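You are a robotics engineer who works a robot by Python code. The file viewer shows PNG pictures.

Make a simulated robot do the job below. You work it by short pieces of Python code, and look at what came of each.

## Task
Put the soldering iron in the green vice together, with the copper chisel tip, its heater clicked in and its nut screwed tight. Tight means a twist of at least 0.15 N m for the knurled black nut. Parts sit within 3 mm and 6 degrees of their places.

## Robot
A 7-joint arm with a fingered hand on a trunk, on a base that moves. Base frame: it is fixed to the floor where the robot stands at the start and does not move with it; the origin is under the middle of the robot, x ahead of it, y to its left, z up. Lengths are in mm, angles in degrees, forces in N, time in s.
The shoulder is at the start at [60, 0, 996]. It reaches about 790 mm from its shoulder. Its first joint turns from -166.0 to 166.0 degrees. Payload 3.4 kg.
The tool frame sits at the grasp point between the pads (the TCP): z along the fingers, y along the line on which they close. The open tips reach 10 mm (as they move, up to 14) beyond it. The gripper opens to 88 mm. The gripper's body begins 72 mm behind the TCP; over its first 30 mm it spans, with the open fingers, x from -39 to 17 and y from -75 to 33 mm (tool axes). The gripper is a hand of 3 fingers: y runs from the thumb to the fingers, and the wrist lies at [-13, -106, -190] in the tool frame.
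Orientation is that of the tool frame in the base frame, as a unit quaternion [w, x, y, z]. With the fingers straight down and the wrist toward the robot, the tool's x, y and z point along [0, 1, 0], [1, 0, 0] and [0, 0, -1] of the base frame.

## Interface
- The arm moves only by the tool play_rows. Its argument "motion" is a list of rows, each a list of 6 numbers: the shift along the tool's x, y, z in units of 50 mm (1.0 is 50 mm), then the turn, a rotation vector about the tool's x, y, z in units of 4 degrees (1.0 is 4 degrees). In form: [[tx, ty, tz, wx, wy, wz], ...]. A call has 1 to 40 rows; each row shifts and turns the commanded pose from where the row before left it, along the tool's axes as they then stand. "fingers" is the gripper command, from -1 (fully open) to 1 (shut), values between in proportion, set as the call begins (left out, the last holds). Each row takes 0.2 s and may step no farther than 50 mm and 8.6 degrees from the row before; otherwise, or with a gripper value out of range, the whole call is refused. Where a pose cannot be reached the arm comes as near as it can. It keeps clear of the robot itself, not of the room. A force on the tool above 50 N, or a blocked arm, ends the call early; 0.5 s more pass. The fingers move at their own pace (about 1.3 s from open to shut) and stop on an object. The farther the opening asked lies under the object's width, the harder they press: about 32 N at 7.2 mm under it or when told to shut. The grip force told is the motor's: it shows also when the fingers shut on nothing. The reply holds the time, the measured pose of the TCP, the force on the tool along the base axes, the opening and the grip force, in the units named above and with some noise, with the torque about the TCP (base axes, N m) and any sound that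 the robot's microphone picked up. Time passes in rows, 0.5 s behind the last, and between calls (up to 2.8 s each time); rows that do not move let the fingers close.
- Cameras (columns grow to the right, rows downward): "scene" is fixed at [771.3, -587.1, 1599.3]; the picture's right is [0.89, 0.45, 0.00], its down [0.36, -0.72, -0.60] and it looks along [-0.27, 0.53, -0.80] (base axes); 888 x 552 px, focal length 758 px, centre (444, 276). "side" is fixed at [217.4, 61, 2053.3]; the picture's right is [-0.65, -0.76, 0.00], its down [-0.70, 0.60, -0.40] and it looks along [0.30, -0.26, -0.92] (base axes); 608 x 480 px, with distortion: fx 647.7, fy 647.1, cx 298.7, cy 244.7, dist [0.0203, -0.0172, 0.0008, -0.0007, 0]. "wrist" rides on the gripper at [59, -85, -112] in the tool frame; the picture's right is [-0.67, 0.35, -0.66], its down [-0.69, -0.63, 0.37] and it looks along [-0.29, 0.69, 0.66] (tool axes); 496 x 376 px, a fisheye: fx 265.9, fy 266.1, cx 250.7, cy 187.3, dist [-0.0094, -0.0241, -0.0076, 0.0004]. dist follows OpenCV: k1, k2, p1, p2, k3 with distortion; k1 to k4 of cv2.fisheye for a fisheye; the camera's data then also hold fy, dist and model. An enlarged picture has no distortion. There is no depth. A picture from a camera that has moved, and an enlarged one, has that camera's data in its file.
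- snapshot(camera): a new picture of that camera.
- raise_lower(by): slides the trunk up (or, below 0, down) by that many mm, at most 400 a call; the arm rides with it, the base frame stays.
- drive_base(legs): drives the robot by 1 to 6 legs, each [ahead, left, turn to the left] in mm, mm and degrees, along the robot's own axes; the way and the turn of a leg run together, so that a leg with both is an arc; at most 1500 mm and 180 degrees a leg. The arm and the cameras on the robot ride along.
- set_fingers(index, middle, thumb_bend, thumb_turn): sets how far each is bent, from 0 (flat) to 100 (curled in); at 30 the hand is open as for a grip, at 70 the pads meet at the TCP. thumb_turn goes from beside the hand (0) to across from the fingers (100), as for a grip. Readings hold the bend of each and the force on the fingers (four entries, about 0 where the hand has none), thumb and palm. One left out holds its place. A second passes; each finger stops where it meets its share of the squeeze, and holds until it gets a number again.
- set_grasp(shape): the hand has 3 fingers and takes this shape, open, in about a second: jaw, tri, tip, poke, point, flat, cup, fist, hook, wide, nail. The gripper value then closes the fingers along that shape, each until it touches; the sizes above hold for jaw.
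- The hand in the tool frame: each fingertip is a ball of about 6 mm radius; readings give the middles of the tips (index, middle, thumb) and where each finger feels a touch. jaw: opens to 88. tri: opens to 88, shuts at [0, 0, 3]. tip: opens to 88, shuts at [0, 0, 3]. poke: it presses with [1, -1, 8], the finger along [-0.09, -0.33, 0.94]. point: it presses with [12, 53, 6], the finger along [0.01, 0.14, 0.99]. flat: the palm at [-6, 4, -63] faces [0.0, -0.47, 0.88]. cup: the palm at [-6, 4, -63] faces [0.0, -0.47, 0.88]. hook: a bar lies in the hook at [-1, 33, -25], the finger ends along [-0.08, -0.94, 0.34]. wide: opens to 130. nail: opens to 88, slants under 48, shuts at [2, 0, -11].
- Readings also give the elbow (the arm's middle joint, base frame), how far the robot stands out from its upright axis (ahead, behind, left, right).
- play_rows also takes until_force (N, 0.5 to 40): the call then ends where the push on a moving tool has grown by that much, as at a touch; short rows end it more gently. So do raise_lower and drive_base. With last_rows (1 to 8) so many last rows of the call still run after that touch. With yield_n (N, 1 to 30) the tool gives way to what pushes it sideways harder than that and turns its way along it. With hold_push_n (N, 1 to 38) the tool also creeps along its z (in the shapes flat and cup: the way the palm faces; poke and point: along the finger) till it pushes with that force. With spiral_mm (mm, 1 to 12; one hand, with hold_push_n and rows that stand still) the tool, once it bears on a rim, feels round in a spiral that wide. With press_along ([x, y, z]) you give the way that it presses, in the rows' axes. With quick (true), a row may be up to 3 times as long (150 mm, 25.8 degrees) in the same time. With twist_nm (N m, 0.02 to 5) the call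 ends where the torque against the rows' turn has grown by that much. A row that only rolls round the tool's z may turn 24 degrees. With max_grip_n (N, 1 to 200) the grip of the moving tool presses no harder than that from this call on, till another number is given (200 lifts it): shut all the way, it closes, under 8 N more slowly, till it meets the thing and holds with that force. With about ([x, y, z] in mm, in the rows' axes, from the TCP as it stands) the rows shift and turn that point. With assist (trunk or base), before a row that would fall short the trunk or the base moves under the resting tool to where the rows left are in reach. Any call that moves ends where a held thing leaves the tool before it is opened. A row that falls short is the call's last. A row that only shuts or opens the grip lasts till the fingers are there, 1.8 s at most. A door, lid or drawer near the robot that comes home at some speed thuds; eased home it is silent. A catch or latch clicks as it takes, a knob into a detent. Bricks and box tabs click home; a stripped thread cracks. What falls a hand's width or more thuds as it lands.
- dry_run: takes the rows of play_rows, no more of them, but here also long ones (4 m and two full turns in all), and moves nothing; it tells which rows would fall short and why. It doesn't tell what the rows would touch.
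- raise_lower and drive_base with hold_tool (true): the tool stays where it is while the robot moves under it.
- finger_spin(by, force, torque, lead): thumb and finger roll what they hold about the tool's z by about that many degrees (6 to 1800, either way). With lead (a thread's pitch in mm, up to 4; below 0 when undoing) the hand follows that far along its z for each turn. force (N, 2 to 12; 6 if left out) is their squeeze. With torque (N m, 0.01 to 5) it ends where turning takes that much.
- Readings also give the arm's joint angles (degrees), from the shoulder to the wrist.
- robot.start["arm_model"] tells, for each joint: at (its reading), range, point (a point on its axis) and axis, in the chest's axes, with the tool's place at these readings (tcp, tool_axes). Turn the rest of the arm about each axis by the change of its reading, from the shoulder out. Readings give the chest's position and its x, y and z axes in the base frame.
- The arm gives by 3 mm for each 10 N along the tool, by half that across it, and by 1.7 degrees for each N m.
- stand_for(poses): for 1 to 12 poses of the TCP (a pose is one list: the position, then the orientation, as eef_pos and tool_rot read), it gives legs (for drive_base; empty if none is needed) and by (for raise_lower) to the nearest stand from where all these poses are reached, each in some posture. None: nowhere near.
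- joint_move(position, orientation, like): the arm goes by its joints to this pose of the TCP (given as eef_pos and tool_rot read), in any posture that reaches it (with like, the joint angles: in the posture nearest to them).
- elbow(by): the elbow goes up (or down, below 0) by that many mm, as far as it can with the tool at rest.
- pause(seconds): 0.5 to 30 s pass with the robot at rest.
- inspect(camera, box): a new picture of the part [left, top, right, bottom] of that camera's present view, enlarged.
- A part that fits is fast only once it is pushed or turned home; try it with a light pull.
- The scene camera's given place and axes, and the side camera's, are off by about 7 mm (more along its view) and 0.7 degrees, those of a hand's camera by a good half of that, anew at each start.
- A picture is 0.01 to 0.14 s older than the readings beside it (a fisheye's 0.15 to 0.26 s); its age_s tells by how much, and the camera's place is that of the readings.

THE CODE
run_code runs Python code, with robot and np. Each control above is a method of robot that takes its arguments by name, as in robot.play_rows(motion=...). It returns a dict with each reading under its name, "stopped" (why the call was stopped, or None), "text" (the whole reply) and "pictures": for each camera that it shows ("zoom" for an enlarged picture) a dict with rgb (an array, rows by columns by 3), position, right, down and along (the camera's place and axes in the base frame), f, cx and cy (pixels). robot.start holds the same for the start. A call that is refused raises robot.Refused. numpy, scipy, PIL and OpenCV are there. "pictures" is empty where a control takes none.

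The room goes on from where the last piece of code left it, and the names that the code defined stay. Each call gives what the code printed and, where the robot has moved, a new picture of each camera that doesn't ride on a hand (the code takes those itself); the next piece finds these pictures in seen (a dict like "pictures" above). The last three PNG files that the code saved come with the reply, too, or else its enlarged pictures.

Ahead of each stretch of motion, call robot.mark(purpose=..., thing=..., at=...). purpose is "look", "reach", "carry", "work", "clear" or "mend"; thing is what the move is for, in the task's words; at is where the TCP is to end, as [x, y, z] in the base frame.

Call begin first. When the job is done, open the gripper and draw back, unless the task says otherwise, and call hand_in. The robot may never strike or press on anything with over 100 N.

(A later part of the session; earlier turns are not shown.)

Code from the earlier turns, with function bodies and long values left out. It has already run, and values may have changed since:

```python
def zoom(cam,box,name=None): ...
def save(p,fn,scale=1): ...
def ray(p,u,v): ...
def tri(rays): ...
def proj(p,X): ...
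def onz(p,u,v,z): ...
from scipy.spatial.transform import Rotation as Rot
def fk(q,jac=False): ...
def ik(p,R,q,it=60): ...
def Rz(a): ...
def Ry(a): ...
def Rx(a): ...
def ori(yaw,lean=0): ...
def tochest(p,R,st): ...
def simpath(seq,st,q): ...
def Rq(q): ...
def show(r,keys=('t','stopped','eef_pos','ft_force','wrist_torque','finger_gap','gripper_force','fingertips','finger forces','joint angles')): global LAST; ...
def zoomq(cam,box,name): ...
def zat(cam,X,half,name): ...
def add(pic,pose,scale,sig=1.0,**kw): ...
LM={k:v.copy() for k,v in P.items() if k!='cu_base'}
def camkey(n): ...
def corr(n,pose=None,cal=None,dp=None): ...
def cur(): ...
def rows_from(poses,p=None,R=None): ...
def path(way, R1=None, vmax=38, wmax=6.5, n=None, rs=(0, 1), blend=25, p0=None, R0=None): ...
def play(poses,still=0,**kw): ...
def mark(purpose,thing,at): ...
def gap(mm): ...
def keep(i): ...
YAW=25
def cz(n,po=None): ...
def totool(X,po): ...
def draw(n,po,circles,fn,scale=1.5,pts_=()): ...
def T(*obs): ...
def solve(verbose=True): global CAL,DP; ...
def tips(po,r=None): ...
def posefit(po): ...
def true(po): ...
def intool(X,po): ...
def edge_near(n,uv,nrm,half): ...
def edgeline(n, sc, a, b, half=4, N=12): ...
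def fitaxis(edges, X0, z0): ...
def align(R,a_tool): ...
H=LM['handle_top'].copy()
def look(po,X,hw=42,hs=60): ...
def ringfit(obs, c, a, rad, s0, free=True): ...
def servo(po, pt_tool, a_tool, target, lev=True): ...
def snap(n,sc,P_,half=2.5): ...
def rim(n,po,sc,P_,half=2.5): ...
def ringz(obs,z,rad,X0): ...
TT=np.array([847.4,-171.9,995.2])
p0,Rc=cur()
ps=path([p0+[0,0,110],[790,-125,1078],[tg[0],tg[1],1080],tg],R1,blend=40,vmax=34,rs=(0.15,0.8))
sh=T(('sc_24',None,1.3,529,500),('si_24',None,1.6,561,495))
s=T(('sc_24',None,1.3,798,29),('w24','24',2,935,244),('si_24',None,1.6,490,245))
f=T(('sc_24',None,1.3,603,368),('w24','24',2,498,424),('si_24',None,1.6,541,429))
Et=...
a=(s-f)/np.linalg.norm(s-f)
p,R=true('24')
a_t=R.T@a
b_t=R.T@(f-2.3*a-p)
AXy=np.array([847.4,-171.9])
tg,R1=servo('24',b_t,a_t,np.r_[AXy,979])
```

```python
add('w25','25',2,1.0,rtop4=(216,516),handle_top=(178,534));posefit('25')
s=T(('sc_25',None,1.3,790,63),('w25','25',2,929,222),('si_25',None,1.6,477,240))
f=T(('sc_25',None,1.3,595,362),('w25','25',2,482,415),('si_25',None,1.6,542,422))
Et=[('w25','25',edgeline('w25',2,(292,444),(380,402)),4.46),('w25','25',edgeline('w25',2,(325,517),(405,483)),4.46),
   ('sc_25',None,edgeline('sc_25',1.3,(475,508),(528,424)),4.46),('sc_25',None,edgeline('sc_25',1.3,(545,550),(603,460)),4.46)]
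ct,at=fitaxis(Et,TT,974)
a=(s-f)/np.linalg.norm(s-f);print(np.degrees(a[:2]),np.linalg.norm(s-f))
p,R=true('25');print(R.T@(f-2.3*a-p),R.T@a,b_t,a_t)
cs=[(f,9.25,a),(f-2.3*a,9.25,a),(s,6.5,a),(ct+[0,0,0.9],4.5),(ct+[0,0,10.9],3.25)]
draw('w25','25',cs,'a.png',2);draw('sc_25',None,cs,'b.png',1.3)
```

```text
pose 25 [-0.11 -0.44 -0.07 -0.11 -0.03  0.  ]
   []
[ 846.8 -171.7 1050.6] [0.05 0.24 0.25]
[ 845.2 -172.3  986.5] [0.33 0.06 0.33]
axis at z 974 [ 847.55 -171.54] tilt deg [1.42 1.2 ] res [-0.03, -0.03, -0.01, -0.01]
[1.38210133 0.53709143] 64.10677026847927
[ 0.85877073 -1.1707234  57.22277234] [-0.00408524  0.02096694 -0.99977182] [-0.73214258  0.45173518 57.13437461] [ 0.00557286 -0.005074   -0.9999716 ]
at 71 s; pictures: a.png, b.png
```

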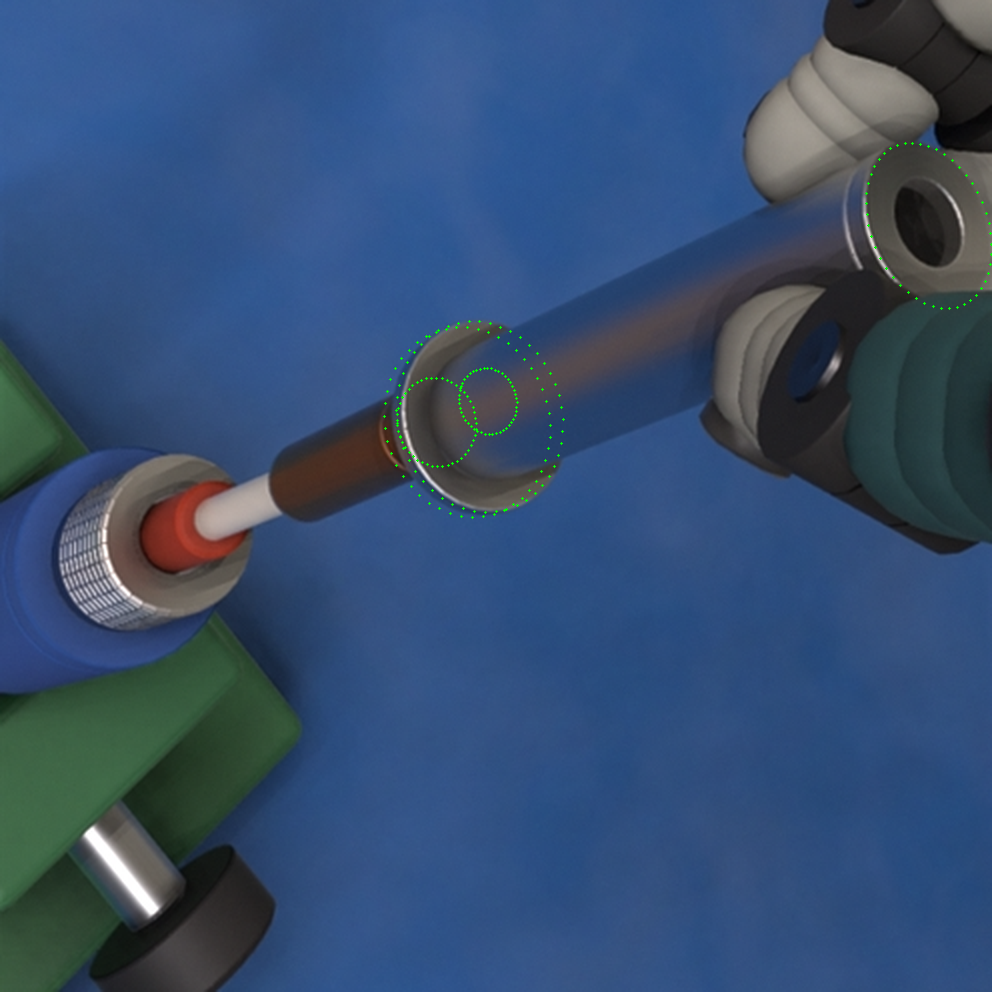

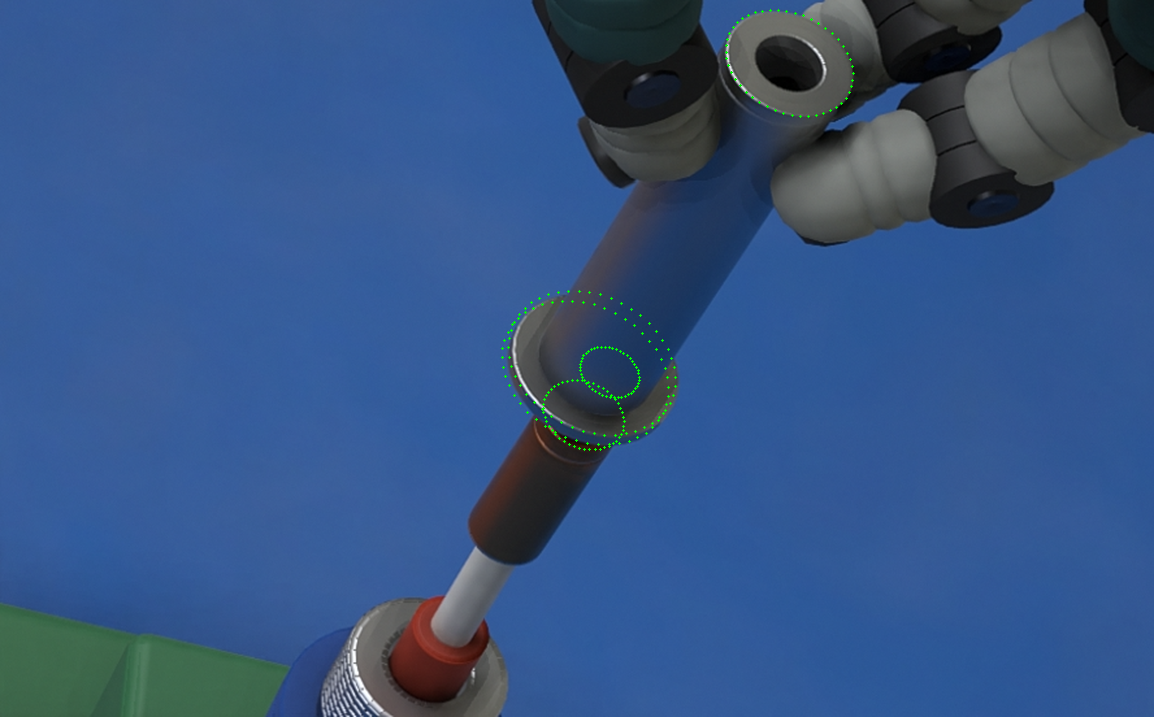

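```python
a_t=R.T@a;b_t=R.T@(f-2.3*a-p)
tg,R1=servo('25',b_t,a_t,np.r_[AXy,985.2]);print(tg)
mark('mend','sleeve',tg-[0,0,6])
ps=[(tg,R1),(tg,R1)]+[(tg-[0,0,d],R1) for d in(1.5,3.5,5.5,6.5)]
r=play(ps,still=2,until_force=2.5)
keep('26');look('26',TT+[0,0,2],hw=58,hs=72)
```

```text
[ 847.74831923 -172.04334464 1042.50766103]
{'t': 72.5, 'stopped': "stopped in row 6: the force on the tool changed by as much as was asked; the commanded pose now lies on the row's line, as far along as the tool got", 'eef_pos': [847.6, -173.5, 1040.3], 'ft_force': [0.4, 0.6, -0.3], 'wrist_torque': [0.0, 0.02, 0.03], 'finger_gap': 7.9, 'gripper_force': 5.8, 'fingertips': [[7.2, 8.6, 2.2], [-6.4, 7.5, 3.2], [0.2, -8.6, 2.3]], 'finger forces': [4.3, 2.9, 0.0, 0.0, 5.4, 0.1], 'joint angles': [28.3, 24.9, -2.0, 69.4, 30.1, 59.2, -51.9]}
  rot vs down (deg): [24.91 -1.27  0.13]
  | joints allow a turn about the tool's z of: [120.0, -40.0]
at 73 s; pictures: scene, side, a.png, b.png, c.png
```

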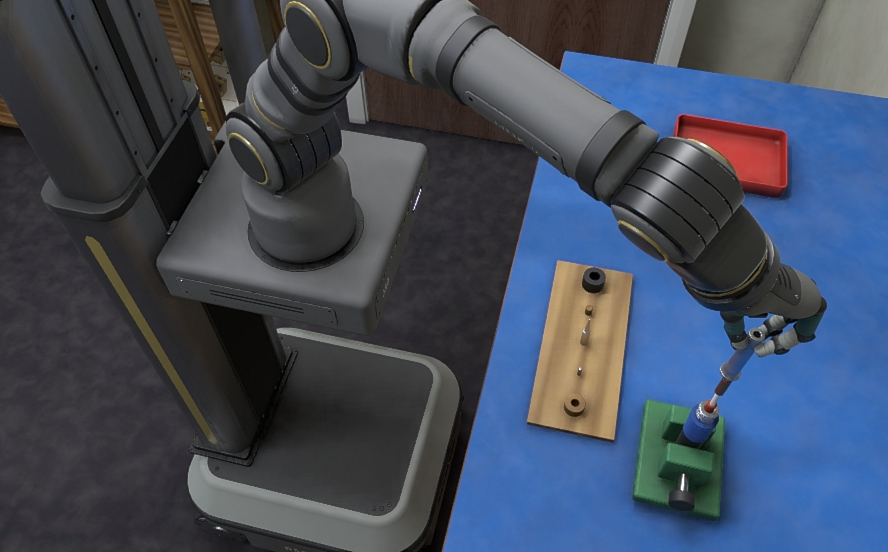

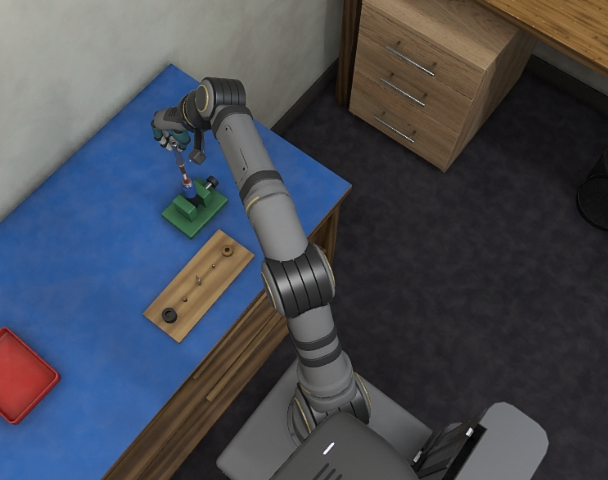

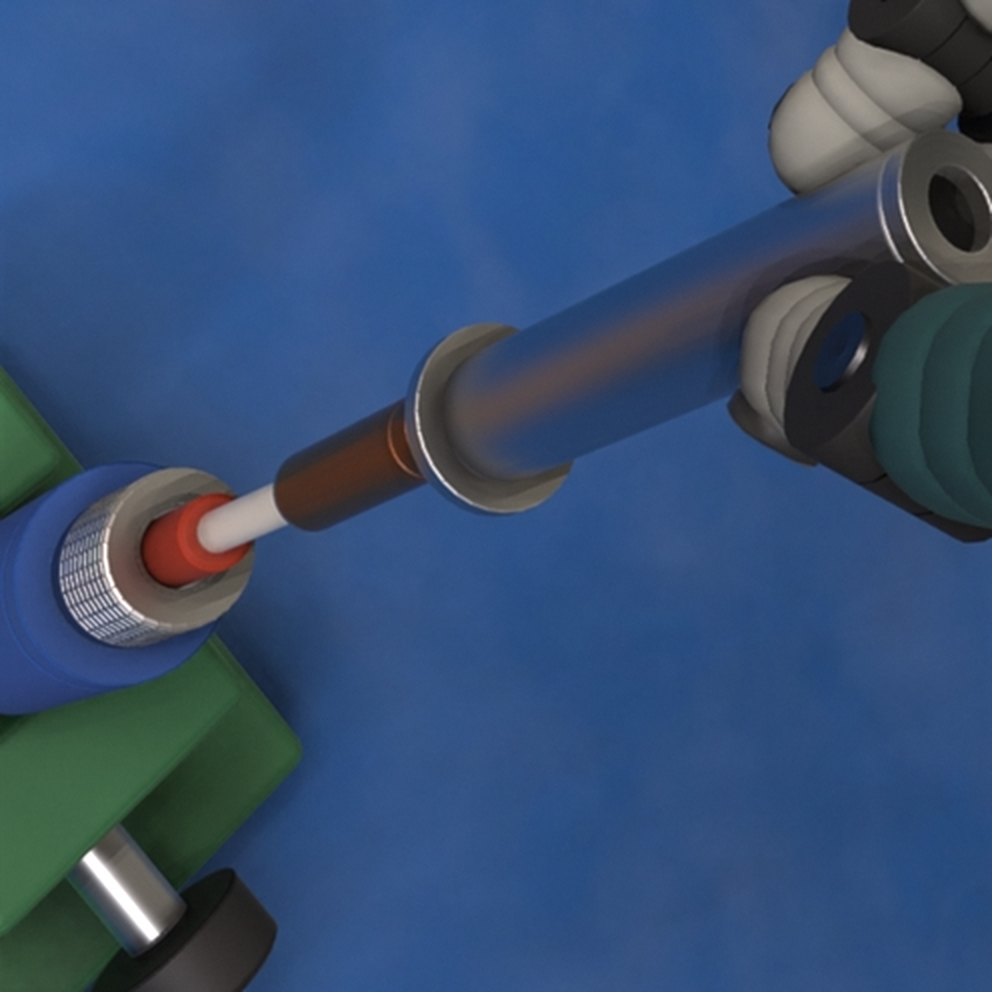

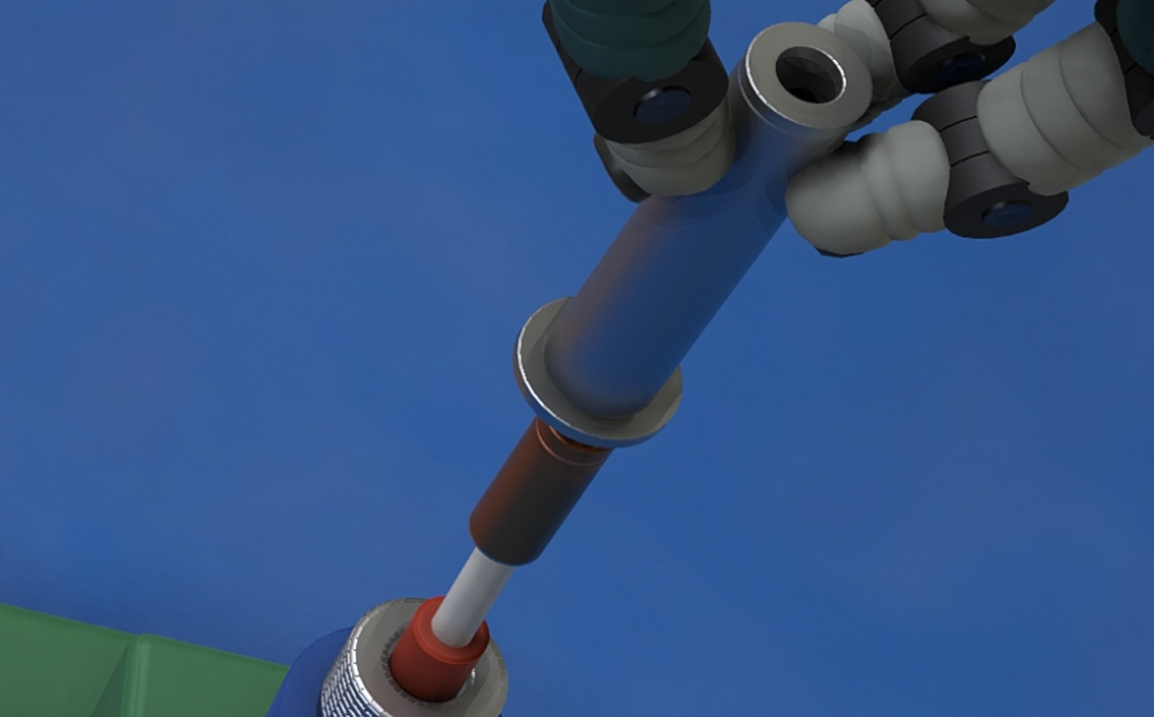

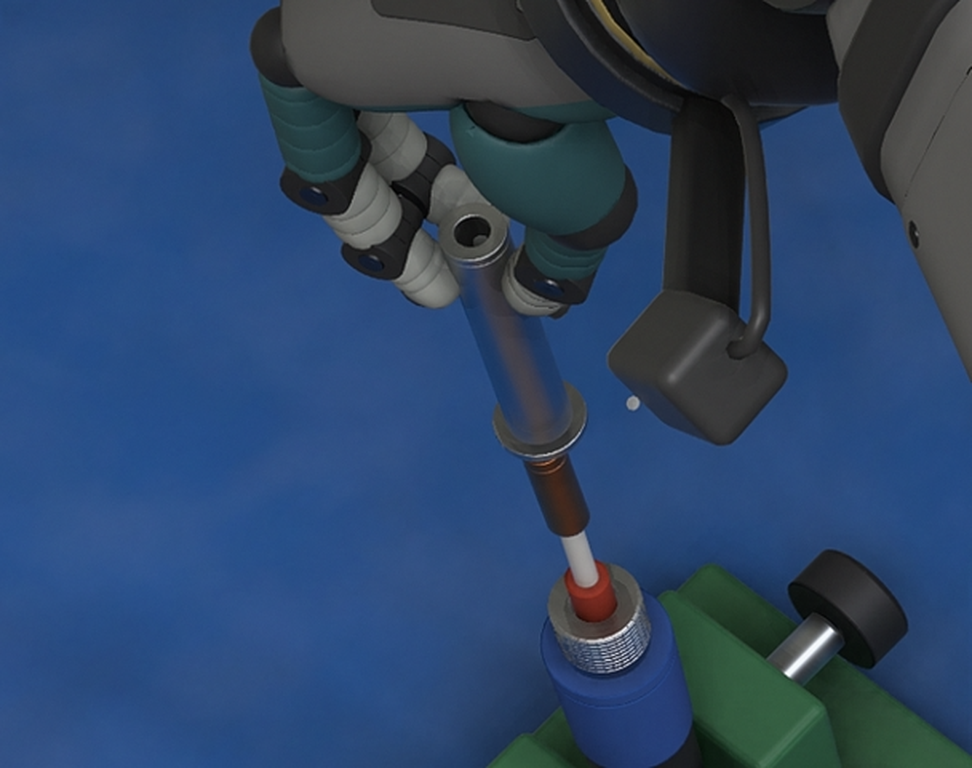

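```python
add('w26','26',2,1.0,rtop4=(220,528),handle_top=(179,549));posefit('26')
s=T(('sc_26',None,1.3,809,75),('w26','26',2,961,209),('si_26',None,1.6,472,231))
f=T(('sc_26',None,1.3,599,365),('w26','26',2,495,417),('si_26',None,1.6,540,420))
a=(s-f)/np.linalg.norm(s-f);print(np.degrees(a[:2]),np.linalg.norm(s-f))
p,R=true('26');a_t=R.T@a;b_t=R.T@(f-2.3*a-p);print(b_t,a_t)
tg,R1=servo('26',b_t,a_t,np.r_[AXy,988.0]);print(tg)
p0,Rc=cur()
ps=[(p0+[0,0,2],Rc),(p0+[0,0,4],Rc)]+path([tg],R1,n=2,p0=p0+[0,0,4],R0=Rc)
r=play(ps,still=2)
keep('27');look('27',TT+[0,0,4],hw=60,hs=72)
```

```text
pose 26 [-0.08 -0.07 -0.1  -0.01 -0.05  0.  ]
   [('w26', 'rtop4', [-1.8, 1.2]), ('w26', 'handle_top', [1.8, -1.2])]
[ 848.9 -172.3 1050.3] [0.21 0.36 0.24]
[ 845.8 -172.4  986.4] [0.33 0.19 0.14]
[2.79990777 0.10173616] 63.98520109053156
[ 1.75342253 -2.495025   56.0949175 ] [-0.01713396  0.06804461 -0.99753514]
[ 846.6066842  -173.10492994 1044.25353601]
{'t': 73.8, 'stopped': None, 'eef_pos': [845.8, -173.3, 1043.8], 'ft_force': [-0.2, -0.2, 0.4], 'wrist_torque': [-0.01, 0.0, -0.03], 'finger_gap': 7.8, 'gripper_force': 5.9, 'fingertips': [[7.2, 8.6, 2.2], [-6.4, 7.5, 3.2], [0.2, -8.6, 2.3]], 'finger forces': [3.9, 2.8, 0.1, 0.0, 5.2, 0.1], 'joint angles': [29.0, 22.1, -1.4, 73.6, 31.8, 55.8, -54.6]}
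  rot vs down (deg): [24.95 -3.59 -1.38]
  | mean force: [0.12, 0.32, -0.52]
  | joints allow a turn about the tool's z of: [120.0, -40.0]
at 74 s; pictures: scene, side, a.png, b.png, c.png
```

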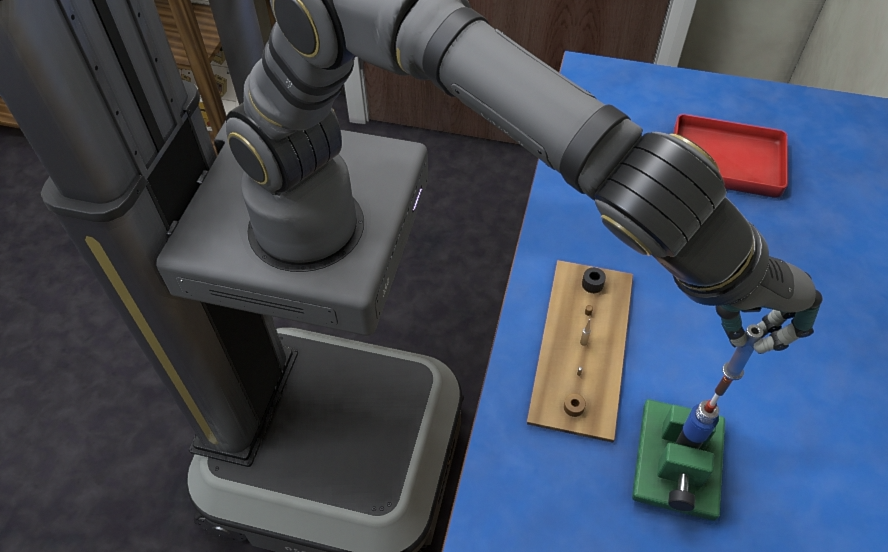

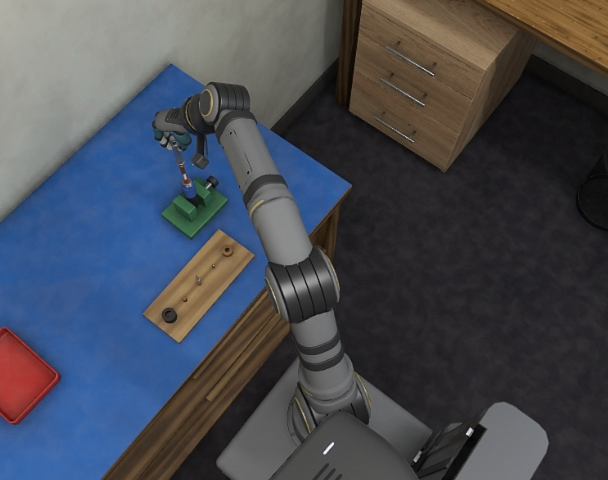

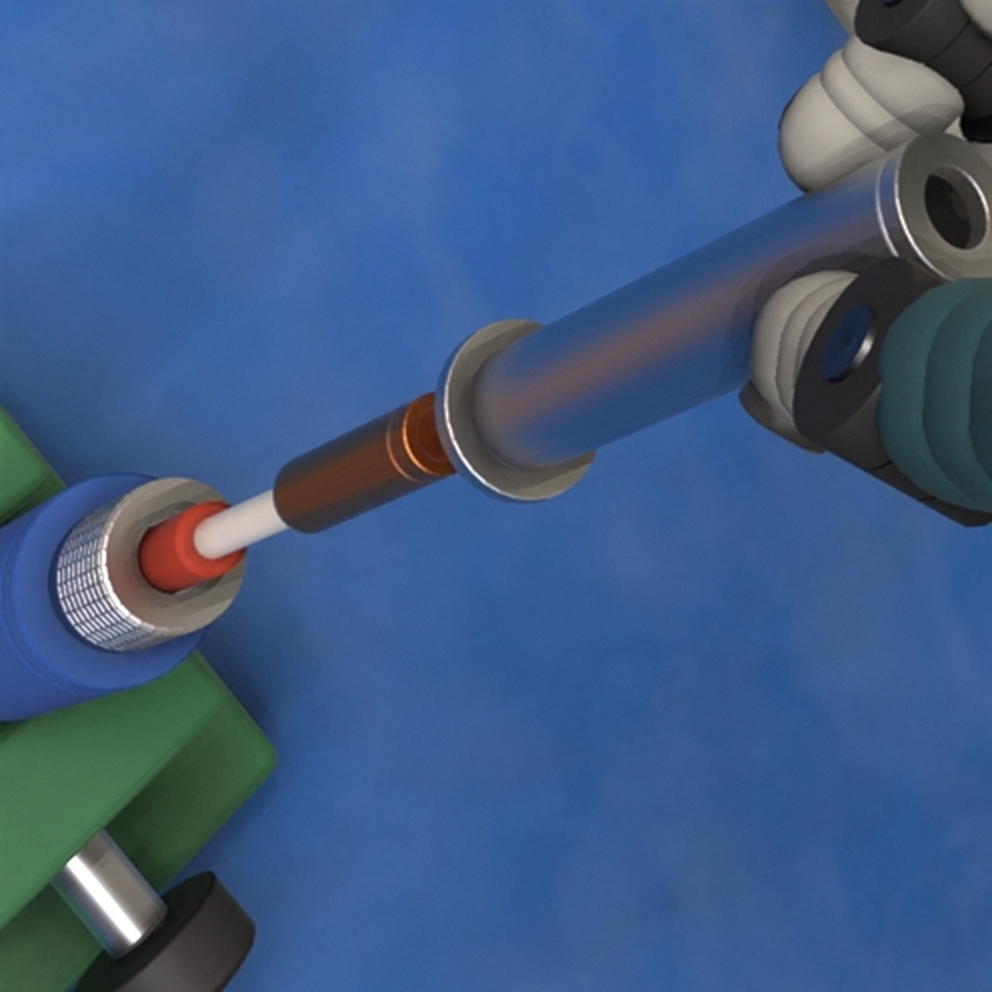

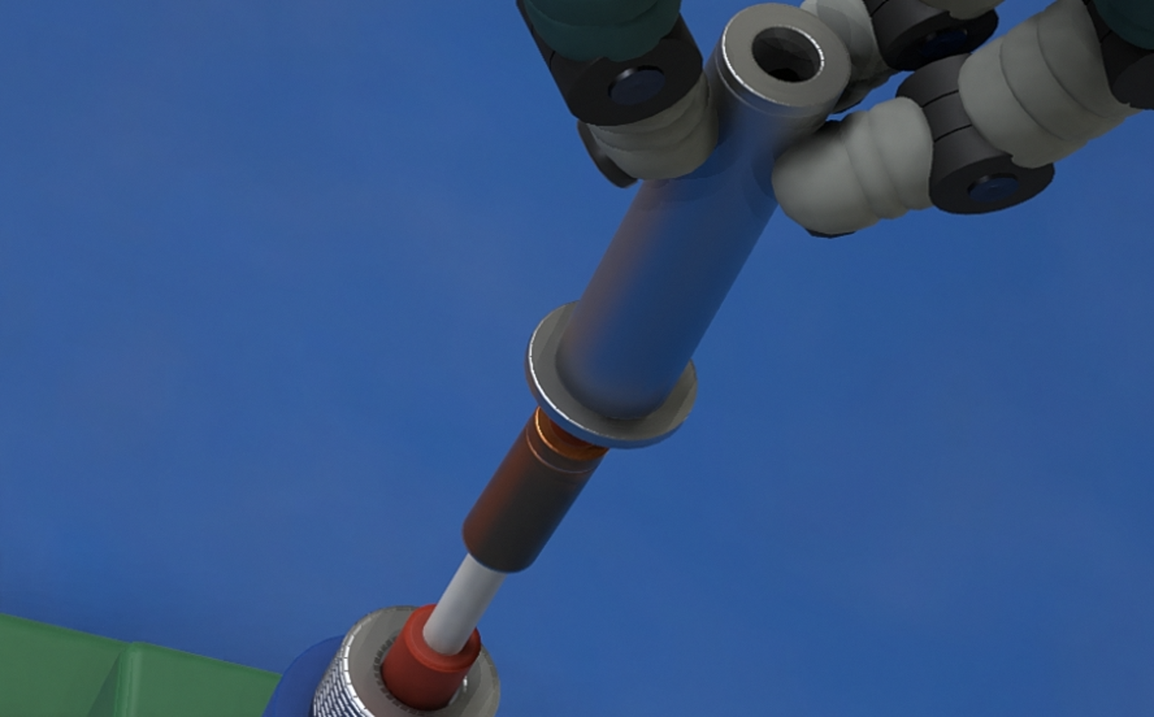

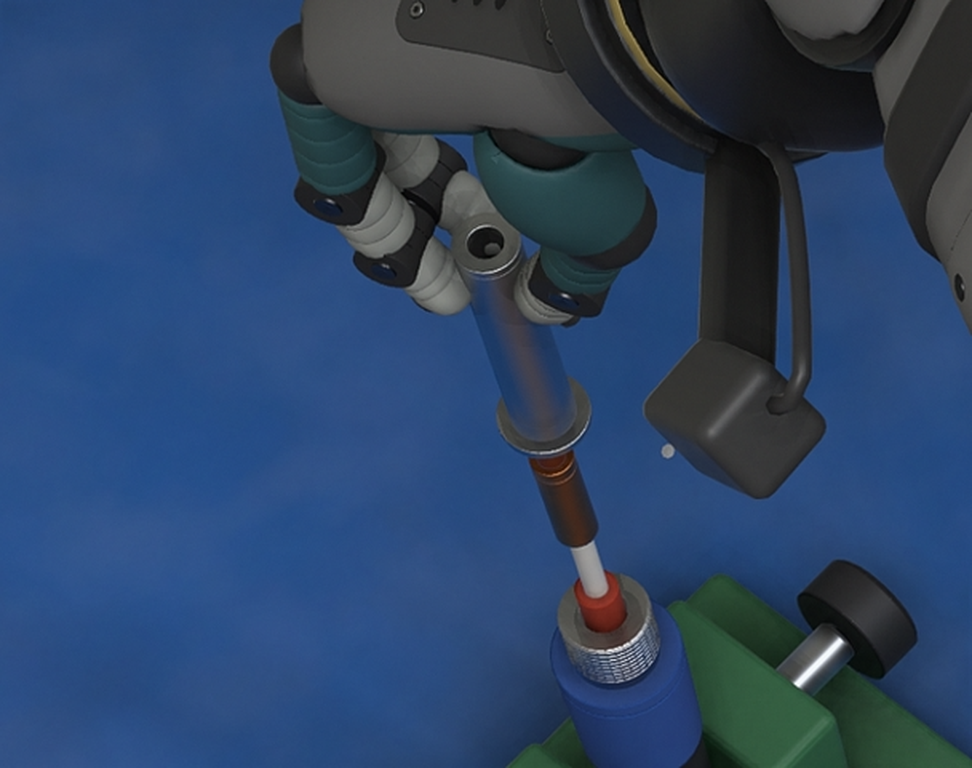

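```python
add('w27','27',2,1.0,sh3=(438,434),rtop4=(215,538),handle_top=(174,556));add('si_27','27',1.6,1.0,T_s1=(417,9));posefit('27')
s=T(('sc_27',None,1.3,788,54),('w27','27',2,956,207),('si_27',None,1.6,486,243))
f=T(('sc_27',None,1.3,613,366),('w27','27',2,524,409),('si_27',None,1.6,545,414))
a=(s-f)/np.linalg.norm(s-f);print(np.degrees(a[:2]),np.linalg.norm(s-f))
p,R=true('27');a_t=R.T@a;b_t=R.T@(f-2.3*a-p);print(b_t,a_t)
Et=[('w27','27',edgeline('w27',2,(295,458),(400,406)),4.46),('w27','27',edgeline('w27',2,(328,528),(430,483)),4.46),
   ('sc_27',None,edgeline('sc_27',1.3,(468,517),(528,422)),4.46),('sc_27',None,edgeline('sc_27',1.3,(538,558),(600,461)),4.46)]
ct,at=fitaxis(Et,TT,974)
```

```text
pose 27 [-0.03  0.03  0.04  0.11  0.28 -0.  ]
   [('w27', 'rtop4', [-2.3, 0.2])]
[ 846.3 -171.9 1054.1] [0.12 0.32 0.33]
[ 847.3 -172.9  990.2] [0.24 0.12 0.35]
[-0.89720666  0.94669886] 63.921113524838766
[ 0.74003256 -1.74493483 55.96573768] [ 0.00142321  0.05176731 -0.99865816]
axis at z 974 [ 847.59 -171.75] tilt deg [1.08 0.45] res [-0.03, -0.03, -0.01, -0.01]
at 74 s; pictures: none, as the robot has not moved
```

```python
p0,Rc=cur();dxy=np.array([0.2,1.15,0])
mark('carry','sleeve',p0+dxy+[0,0,-10.3])
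ps=[(p0+dxy+[0,0,-d],Rc) for d in(0.3,1.5,3.5,6,8.5,10.3)]
r=play(ps,still=2,until_force=2.2)
keep('28');look('28',TT+[0,0,-4],hw=62,hs=72)
```

```text
{'t': 75.6, 'stopped': None, 'eef_pos': [845.3, -172.7, 1034.7], 'ft_force': [0.0, 0.3, -1.4], 'wrist_torque': [0.02, 0.02, 0.01], 'finger_gap': 7.8, 'gripper_force': 5.8, 'fingertips': [[7.2, 8.6, 2.2], [-6.4, 7.5, 3.2], [0.2, -8.6, 2.3]], 'finger forces': [4.0, 2.9, 0.0, 0.0, 5.0, 0.1], 'joint angles': [29.1, 22.1, -1.1, 75.3, 32.3, 54.2, -55.5]}
  rot vs down (deg): [24.95 -3.59 -1.38]
  | mean force: [-0.26, 0.53, -0.23]
  | joints allow a turn about the tool's z of: [120.0, -40.0]
at 76 s; pictures: scene, side, a.png, b.png, c.png
```

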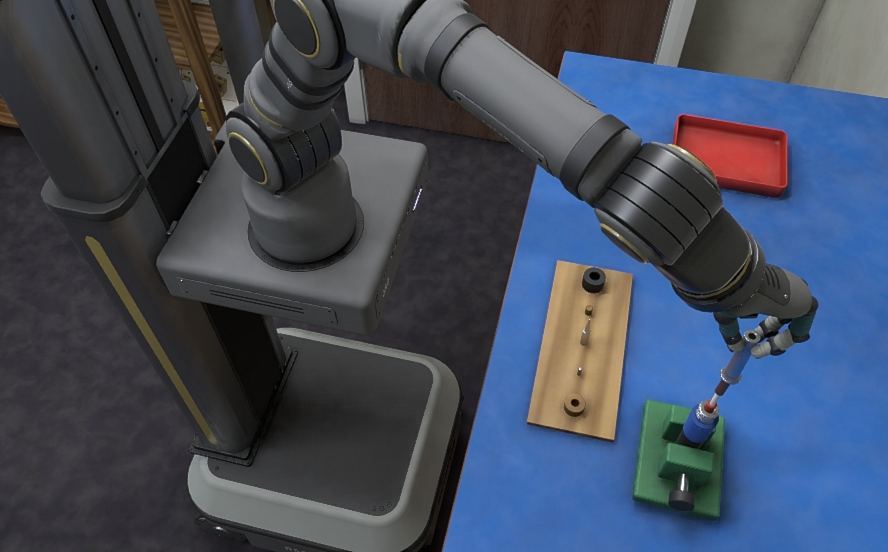

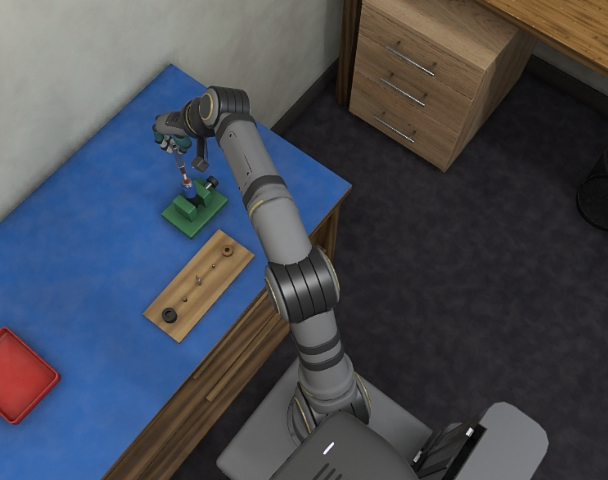

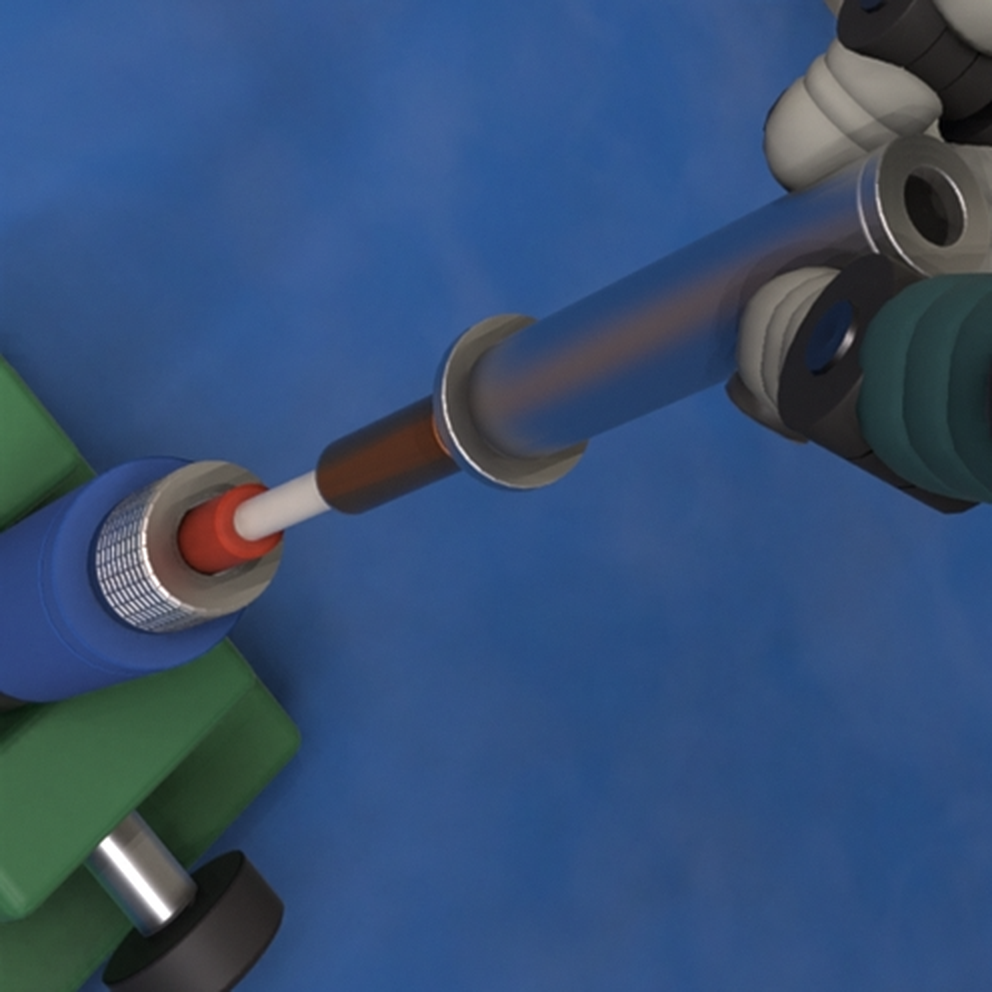

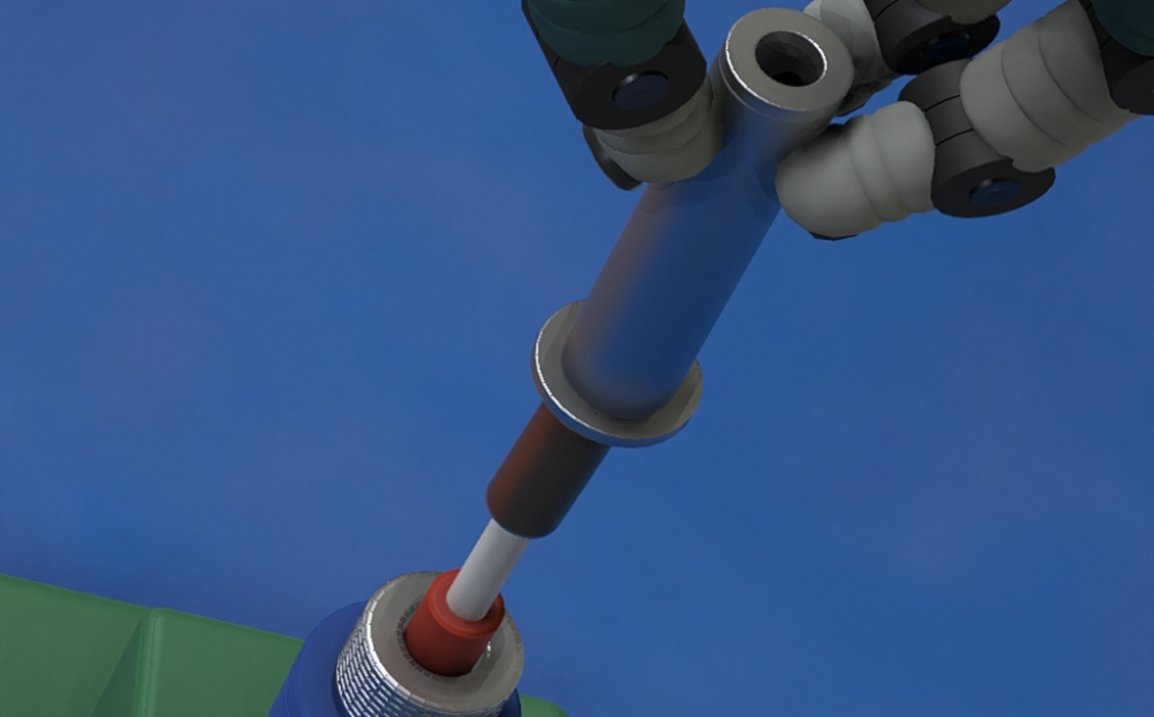

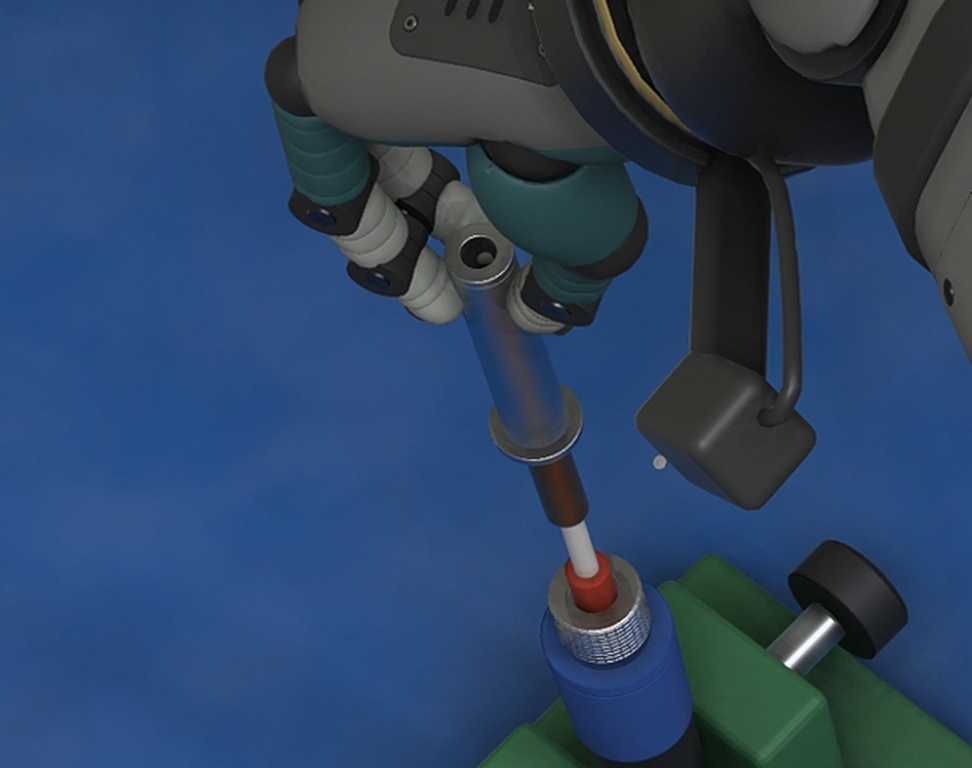

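```python
add('w28','28',2,1.0,rtop4=(253,519),handle_top=(213,538));add('si_28','28',1.6,1.0,T_s1=(410,23));posefit('28')
s=T(('sc_28',None,1.3,791,58),('w28','28',2,936,206),('si_28',None,1.6,478,252))
Et=[('w28','28',edgeline('w28',2,(338,439),(425,397)),4.46),('w28','28',edgeline('w28',2,(368,510),(452,473)),4.46),
   ('sc_28',None,edgeline('sc_28',1.3,(492,482),(538,408)),4.46),('sc_28',None,edgeline('sc_28',1.3,(561,524),(605,453)),4.46)]
ct,at=fitaxis(Et,TT,975)
def flangefit(po,wp,sp,X0,a):
    ob=rim('w'+po,po,2,wp)+rim('sc_'+po,None,1.3,sp);return ringfit(ob,X0,a,9.0,0)
Es=[('w28','28',edgeline('w28',2,(545,316),(780,197)),6.47),('w28','28',edgeline('w28',2,(595,436),(720,383)),6.47),
   ('sc_28',None,edgeline('sc_28',1.3,(590,292),(645,190)),6.47),('sc_28',None,edgeline('sc_28',1.3,(702,349),(776,212)),6.47),
   ('w28','28',edgeline('w28',2,(500,342),(530,325),N=6),6.47),('sc_28',None,edgeline('sc_28',1.3,(567,337),(581,309),N=6),6.47)]
c,a=fitaxis(Es,TT,978);print(c-ct)
f=T(('sc_28',None,1.3,618,364),('w28','28',2,517,401),('si_28',None,1.6,536,421))
```

```text
pose 28 [ 0.21  0.59  0.09 -0.03  0.45 -0.01]
   [('w28', 'rtop4', [-1.7, 0.8])]
[ 846.9 -170.6 1045. ] [0.38 0.75 0.49]
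axis at z 975 [ 847.68 -171.55] tilt deg [1.15 0.6 ] res [-0.04, -0.04, -0.01, -0.01]
axis at z 978 [ 848.3  -171.67] tilt deg [-1.23  1.19] res [-0.02, -0.02, 0.01, -0.0, -0.0, -0.02]
[ 0.62138947 -0.12020495  3.        ]
[ 847.8 -171.6  980.8] [0.05 0.32 0.35]
at 76 s; pictures: none, as the robot has not moved
```

```python
p0,Rc=cur()
p,R=true('28');a_t=R.T@a;b_t=R.T@(c-p)
R1=align(Rc,Rc.T@a)
mark('carry','sleeve',p0+[0.7,-1.2,-52])
ps=[(p0+[-0.3,0,-d],Rc) for d in(0.8,2.2,4,6.5,10)]
for i,d in enumerate((15,20,25,30,35,40,45,49,52)):
    g=min(1,(i+1)/6)
    ps.append((p0+[-0.3+1.0*g,-1.2*g,-d],Rot.from_rotvec(Rot.from_matrix(R1@Rc.T).as_rotvec()*g).as_matrix()@Rc))
r=play(ps,still=2,until_force=2.2)
keep('29');look('29',H+[0,0,45],hw=62,hs=72)
```

```text
{'t': 77.2, 'stopped': "stopped in row 6: the force on the tool changed by as much as was asked; the commanded pose now lies on the row's line, as far along as the tool got", 'eef_pos': [847.6, -172.1, 1029.9], 'ft_force': [-0.7, -0.3, 0.3], 'wrist_torque': [0.02, 0.01, -0.02], 'finger_gap': 7.9, 'gripper_force': 5.7, 'fingertips': [[7.2, 8.6, 2.2], [-6.4, 7.5, 3.2], [0.2, -8.6, 2.3]], 'finger forces': [4.2, 3.0, 0.0, 0.0, 5.2, 0.0], 'joint angles': [29.2, 22.2, -1.0, 76.0, 32.5, 53.6, -55.9]}
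  rot vs down (deg): [24.95 -3.59 -1.38]
  | joints allow a turn about the tool's z of: [130.0, -50.0]
at 77 s; pictures: scene, side, a.png, b.png, c.png
```

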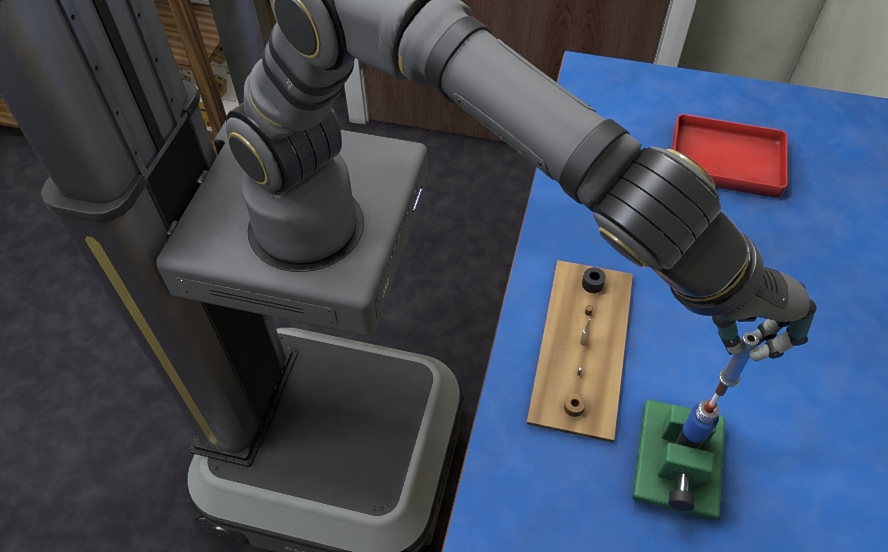

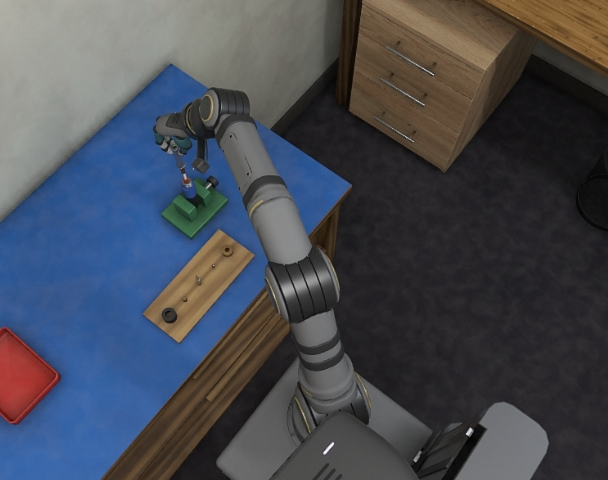

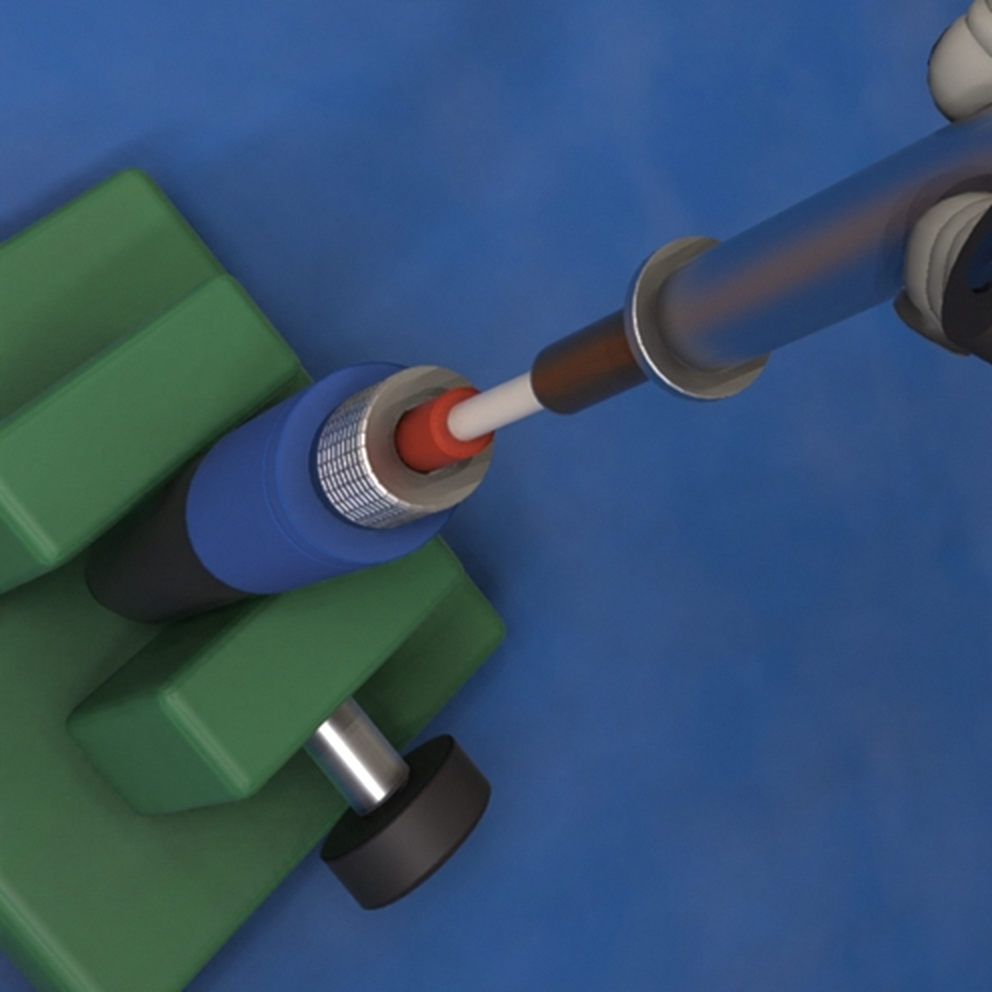

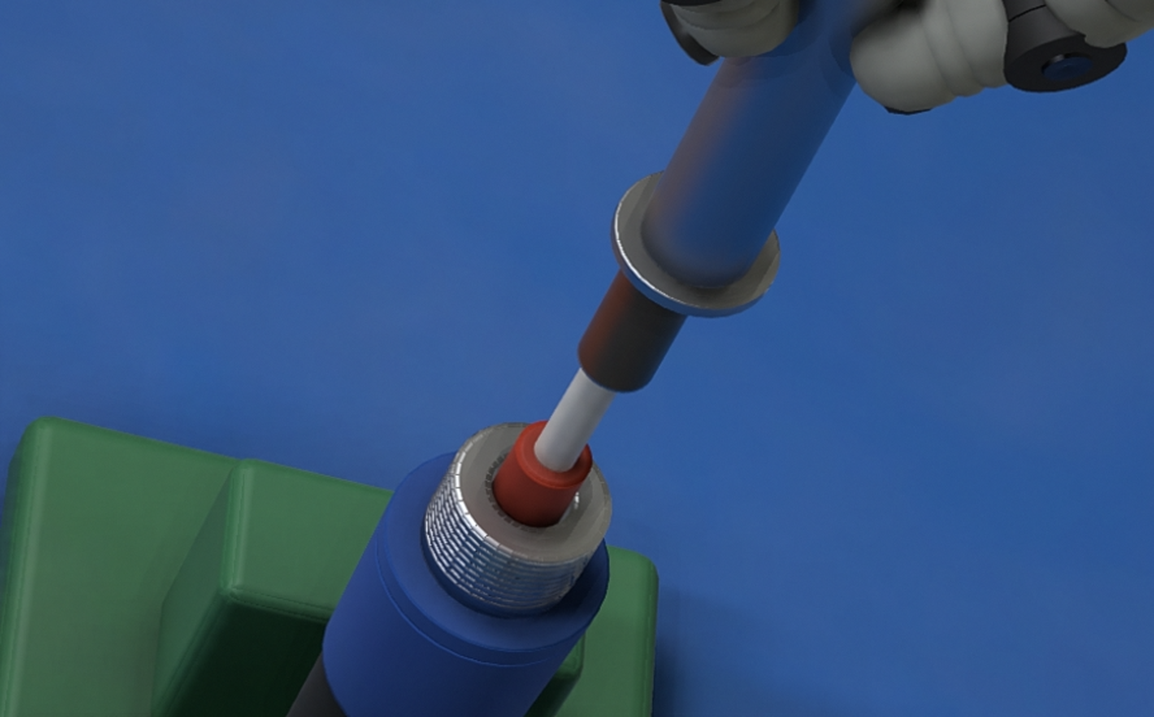

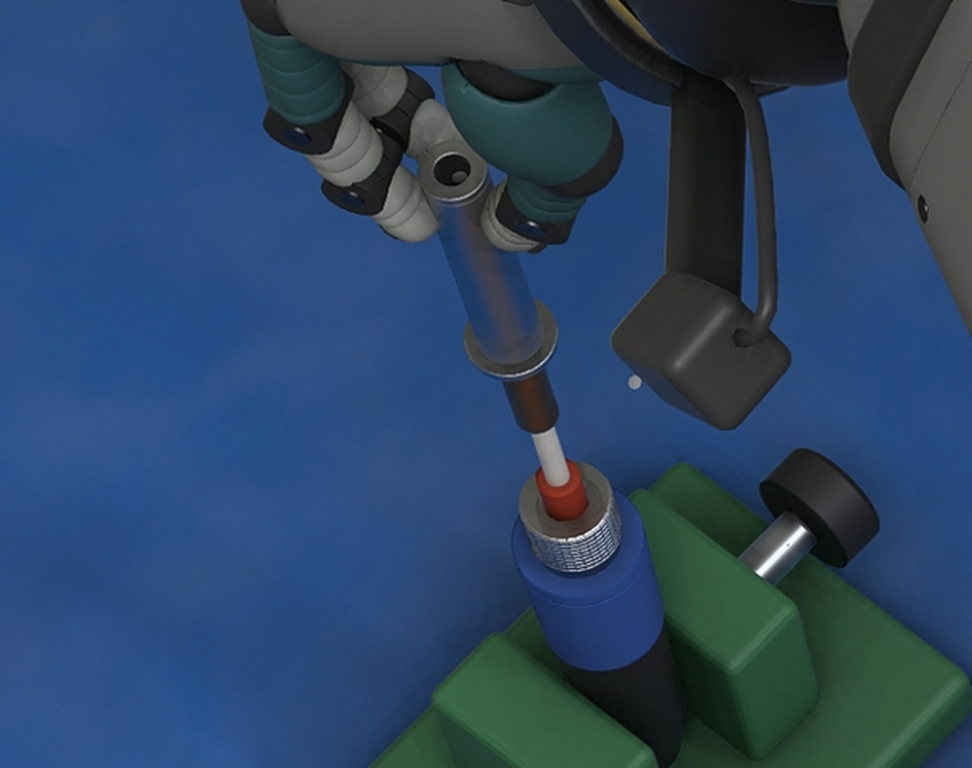

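```python
add('w29','29',2,1.0,rtop4=(464,422),handle_top=(428,438));posefit('29')
Et=[('w29','29',edgeline('w29',2,(550,346),(620,310)),4.46),('w29','29',edgeline('w29',2,(578,411),(642,382)),4.46),
   ('sc_29',None,edgeline('sc_29',1.3,(584,336),(617,278)),4.46),('sc_29',None,edgeline('sc_29',1.3,(653,378),(684,321)),4.46)]
ct,at=fitaxis(Et,TT,975)
Es=[('w29','29',edgeline('w29',2,(725,241),(940,130)),6.47),('w29','29',edgeline('w29',2,(775,351),(888,301)),6.47),
   ('sc_29',None,edgeline('sc_29',1.3,(668,163),(722,66)),6.47),('sc_29',None,edgeline('sc_29',1.3,(779,223),(851,90)),6.47)]
c,a=fitaxis(Es,TT,975);print(c-ct)
f=T(('sc_29',None,1.3,697,238),('w29','29',2,704,317),('si_29',None,1.6,511,337))
```

```text
pose 29 [-0.59  0.05 -0.32  0.01  0.12  0.  ]
   []
axis at z 975 [ 847.23 -171.41] tilt deg [-0.86  1.27] res [-0.05, -0.05, -0.01, -0.01]
axis at z 975 [ 848.41 -172.01] tilt deg [-1.25  1.46] res [-0.01, -0.01, -0.0, -0.0]
[ 1.18727451 -0.60180299  0.        ]
[ 848.2 -172.   976.7] [0.05 0.25 0.28]
at 77 s; pictures: none, as the robot has not moved
```

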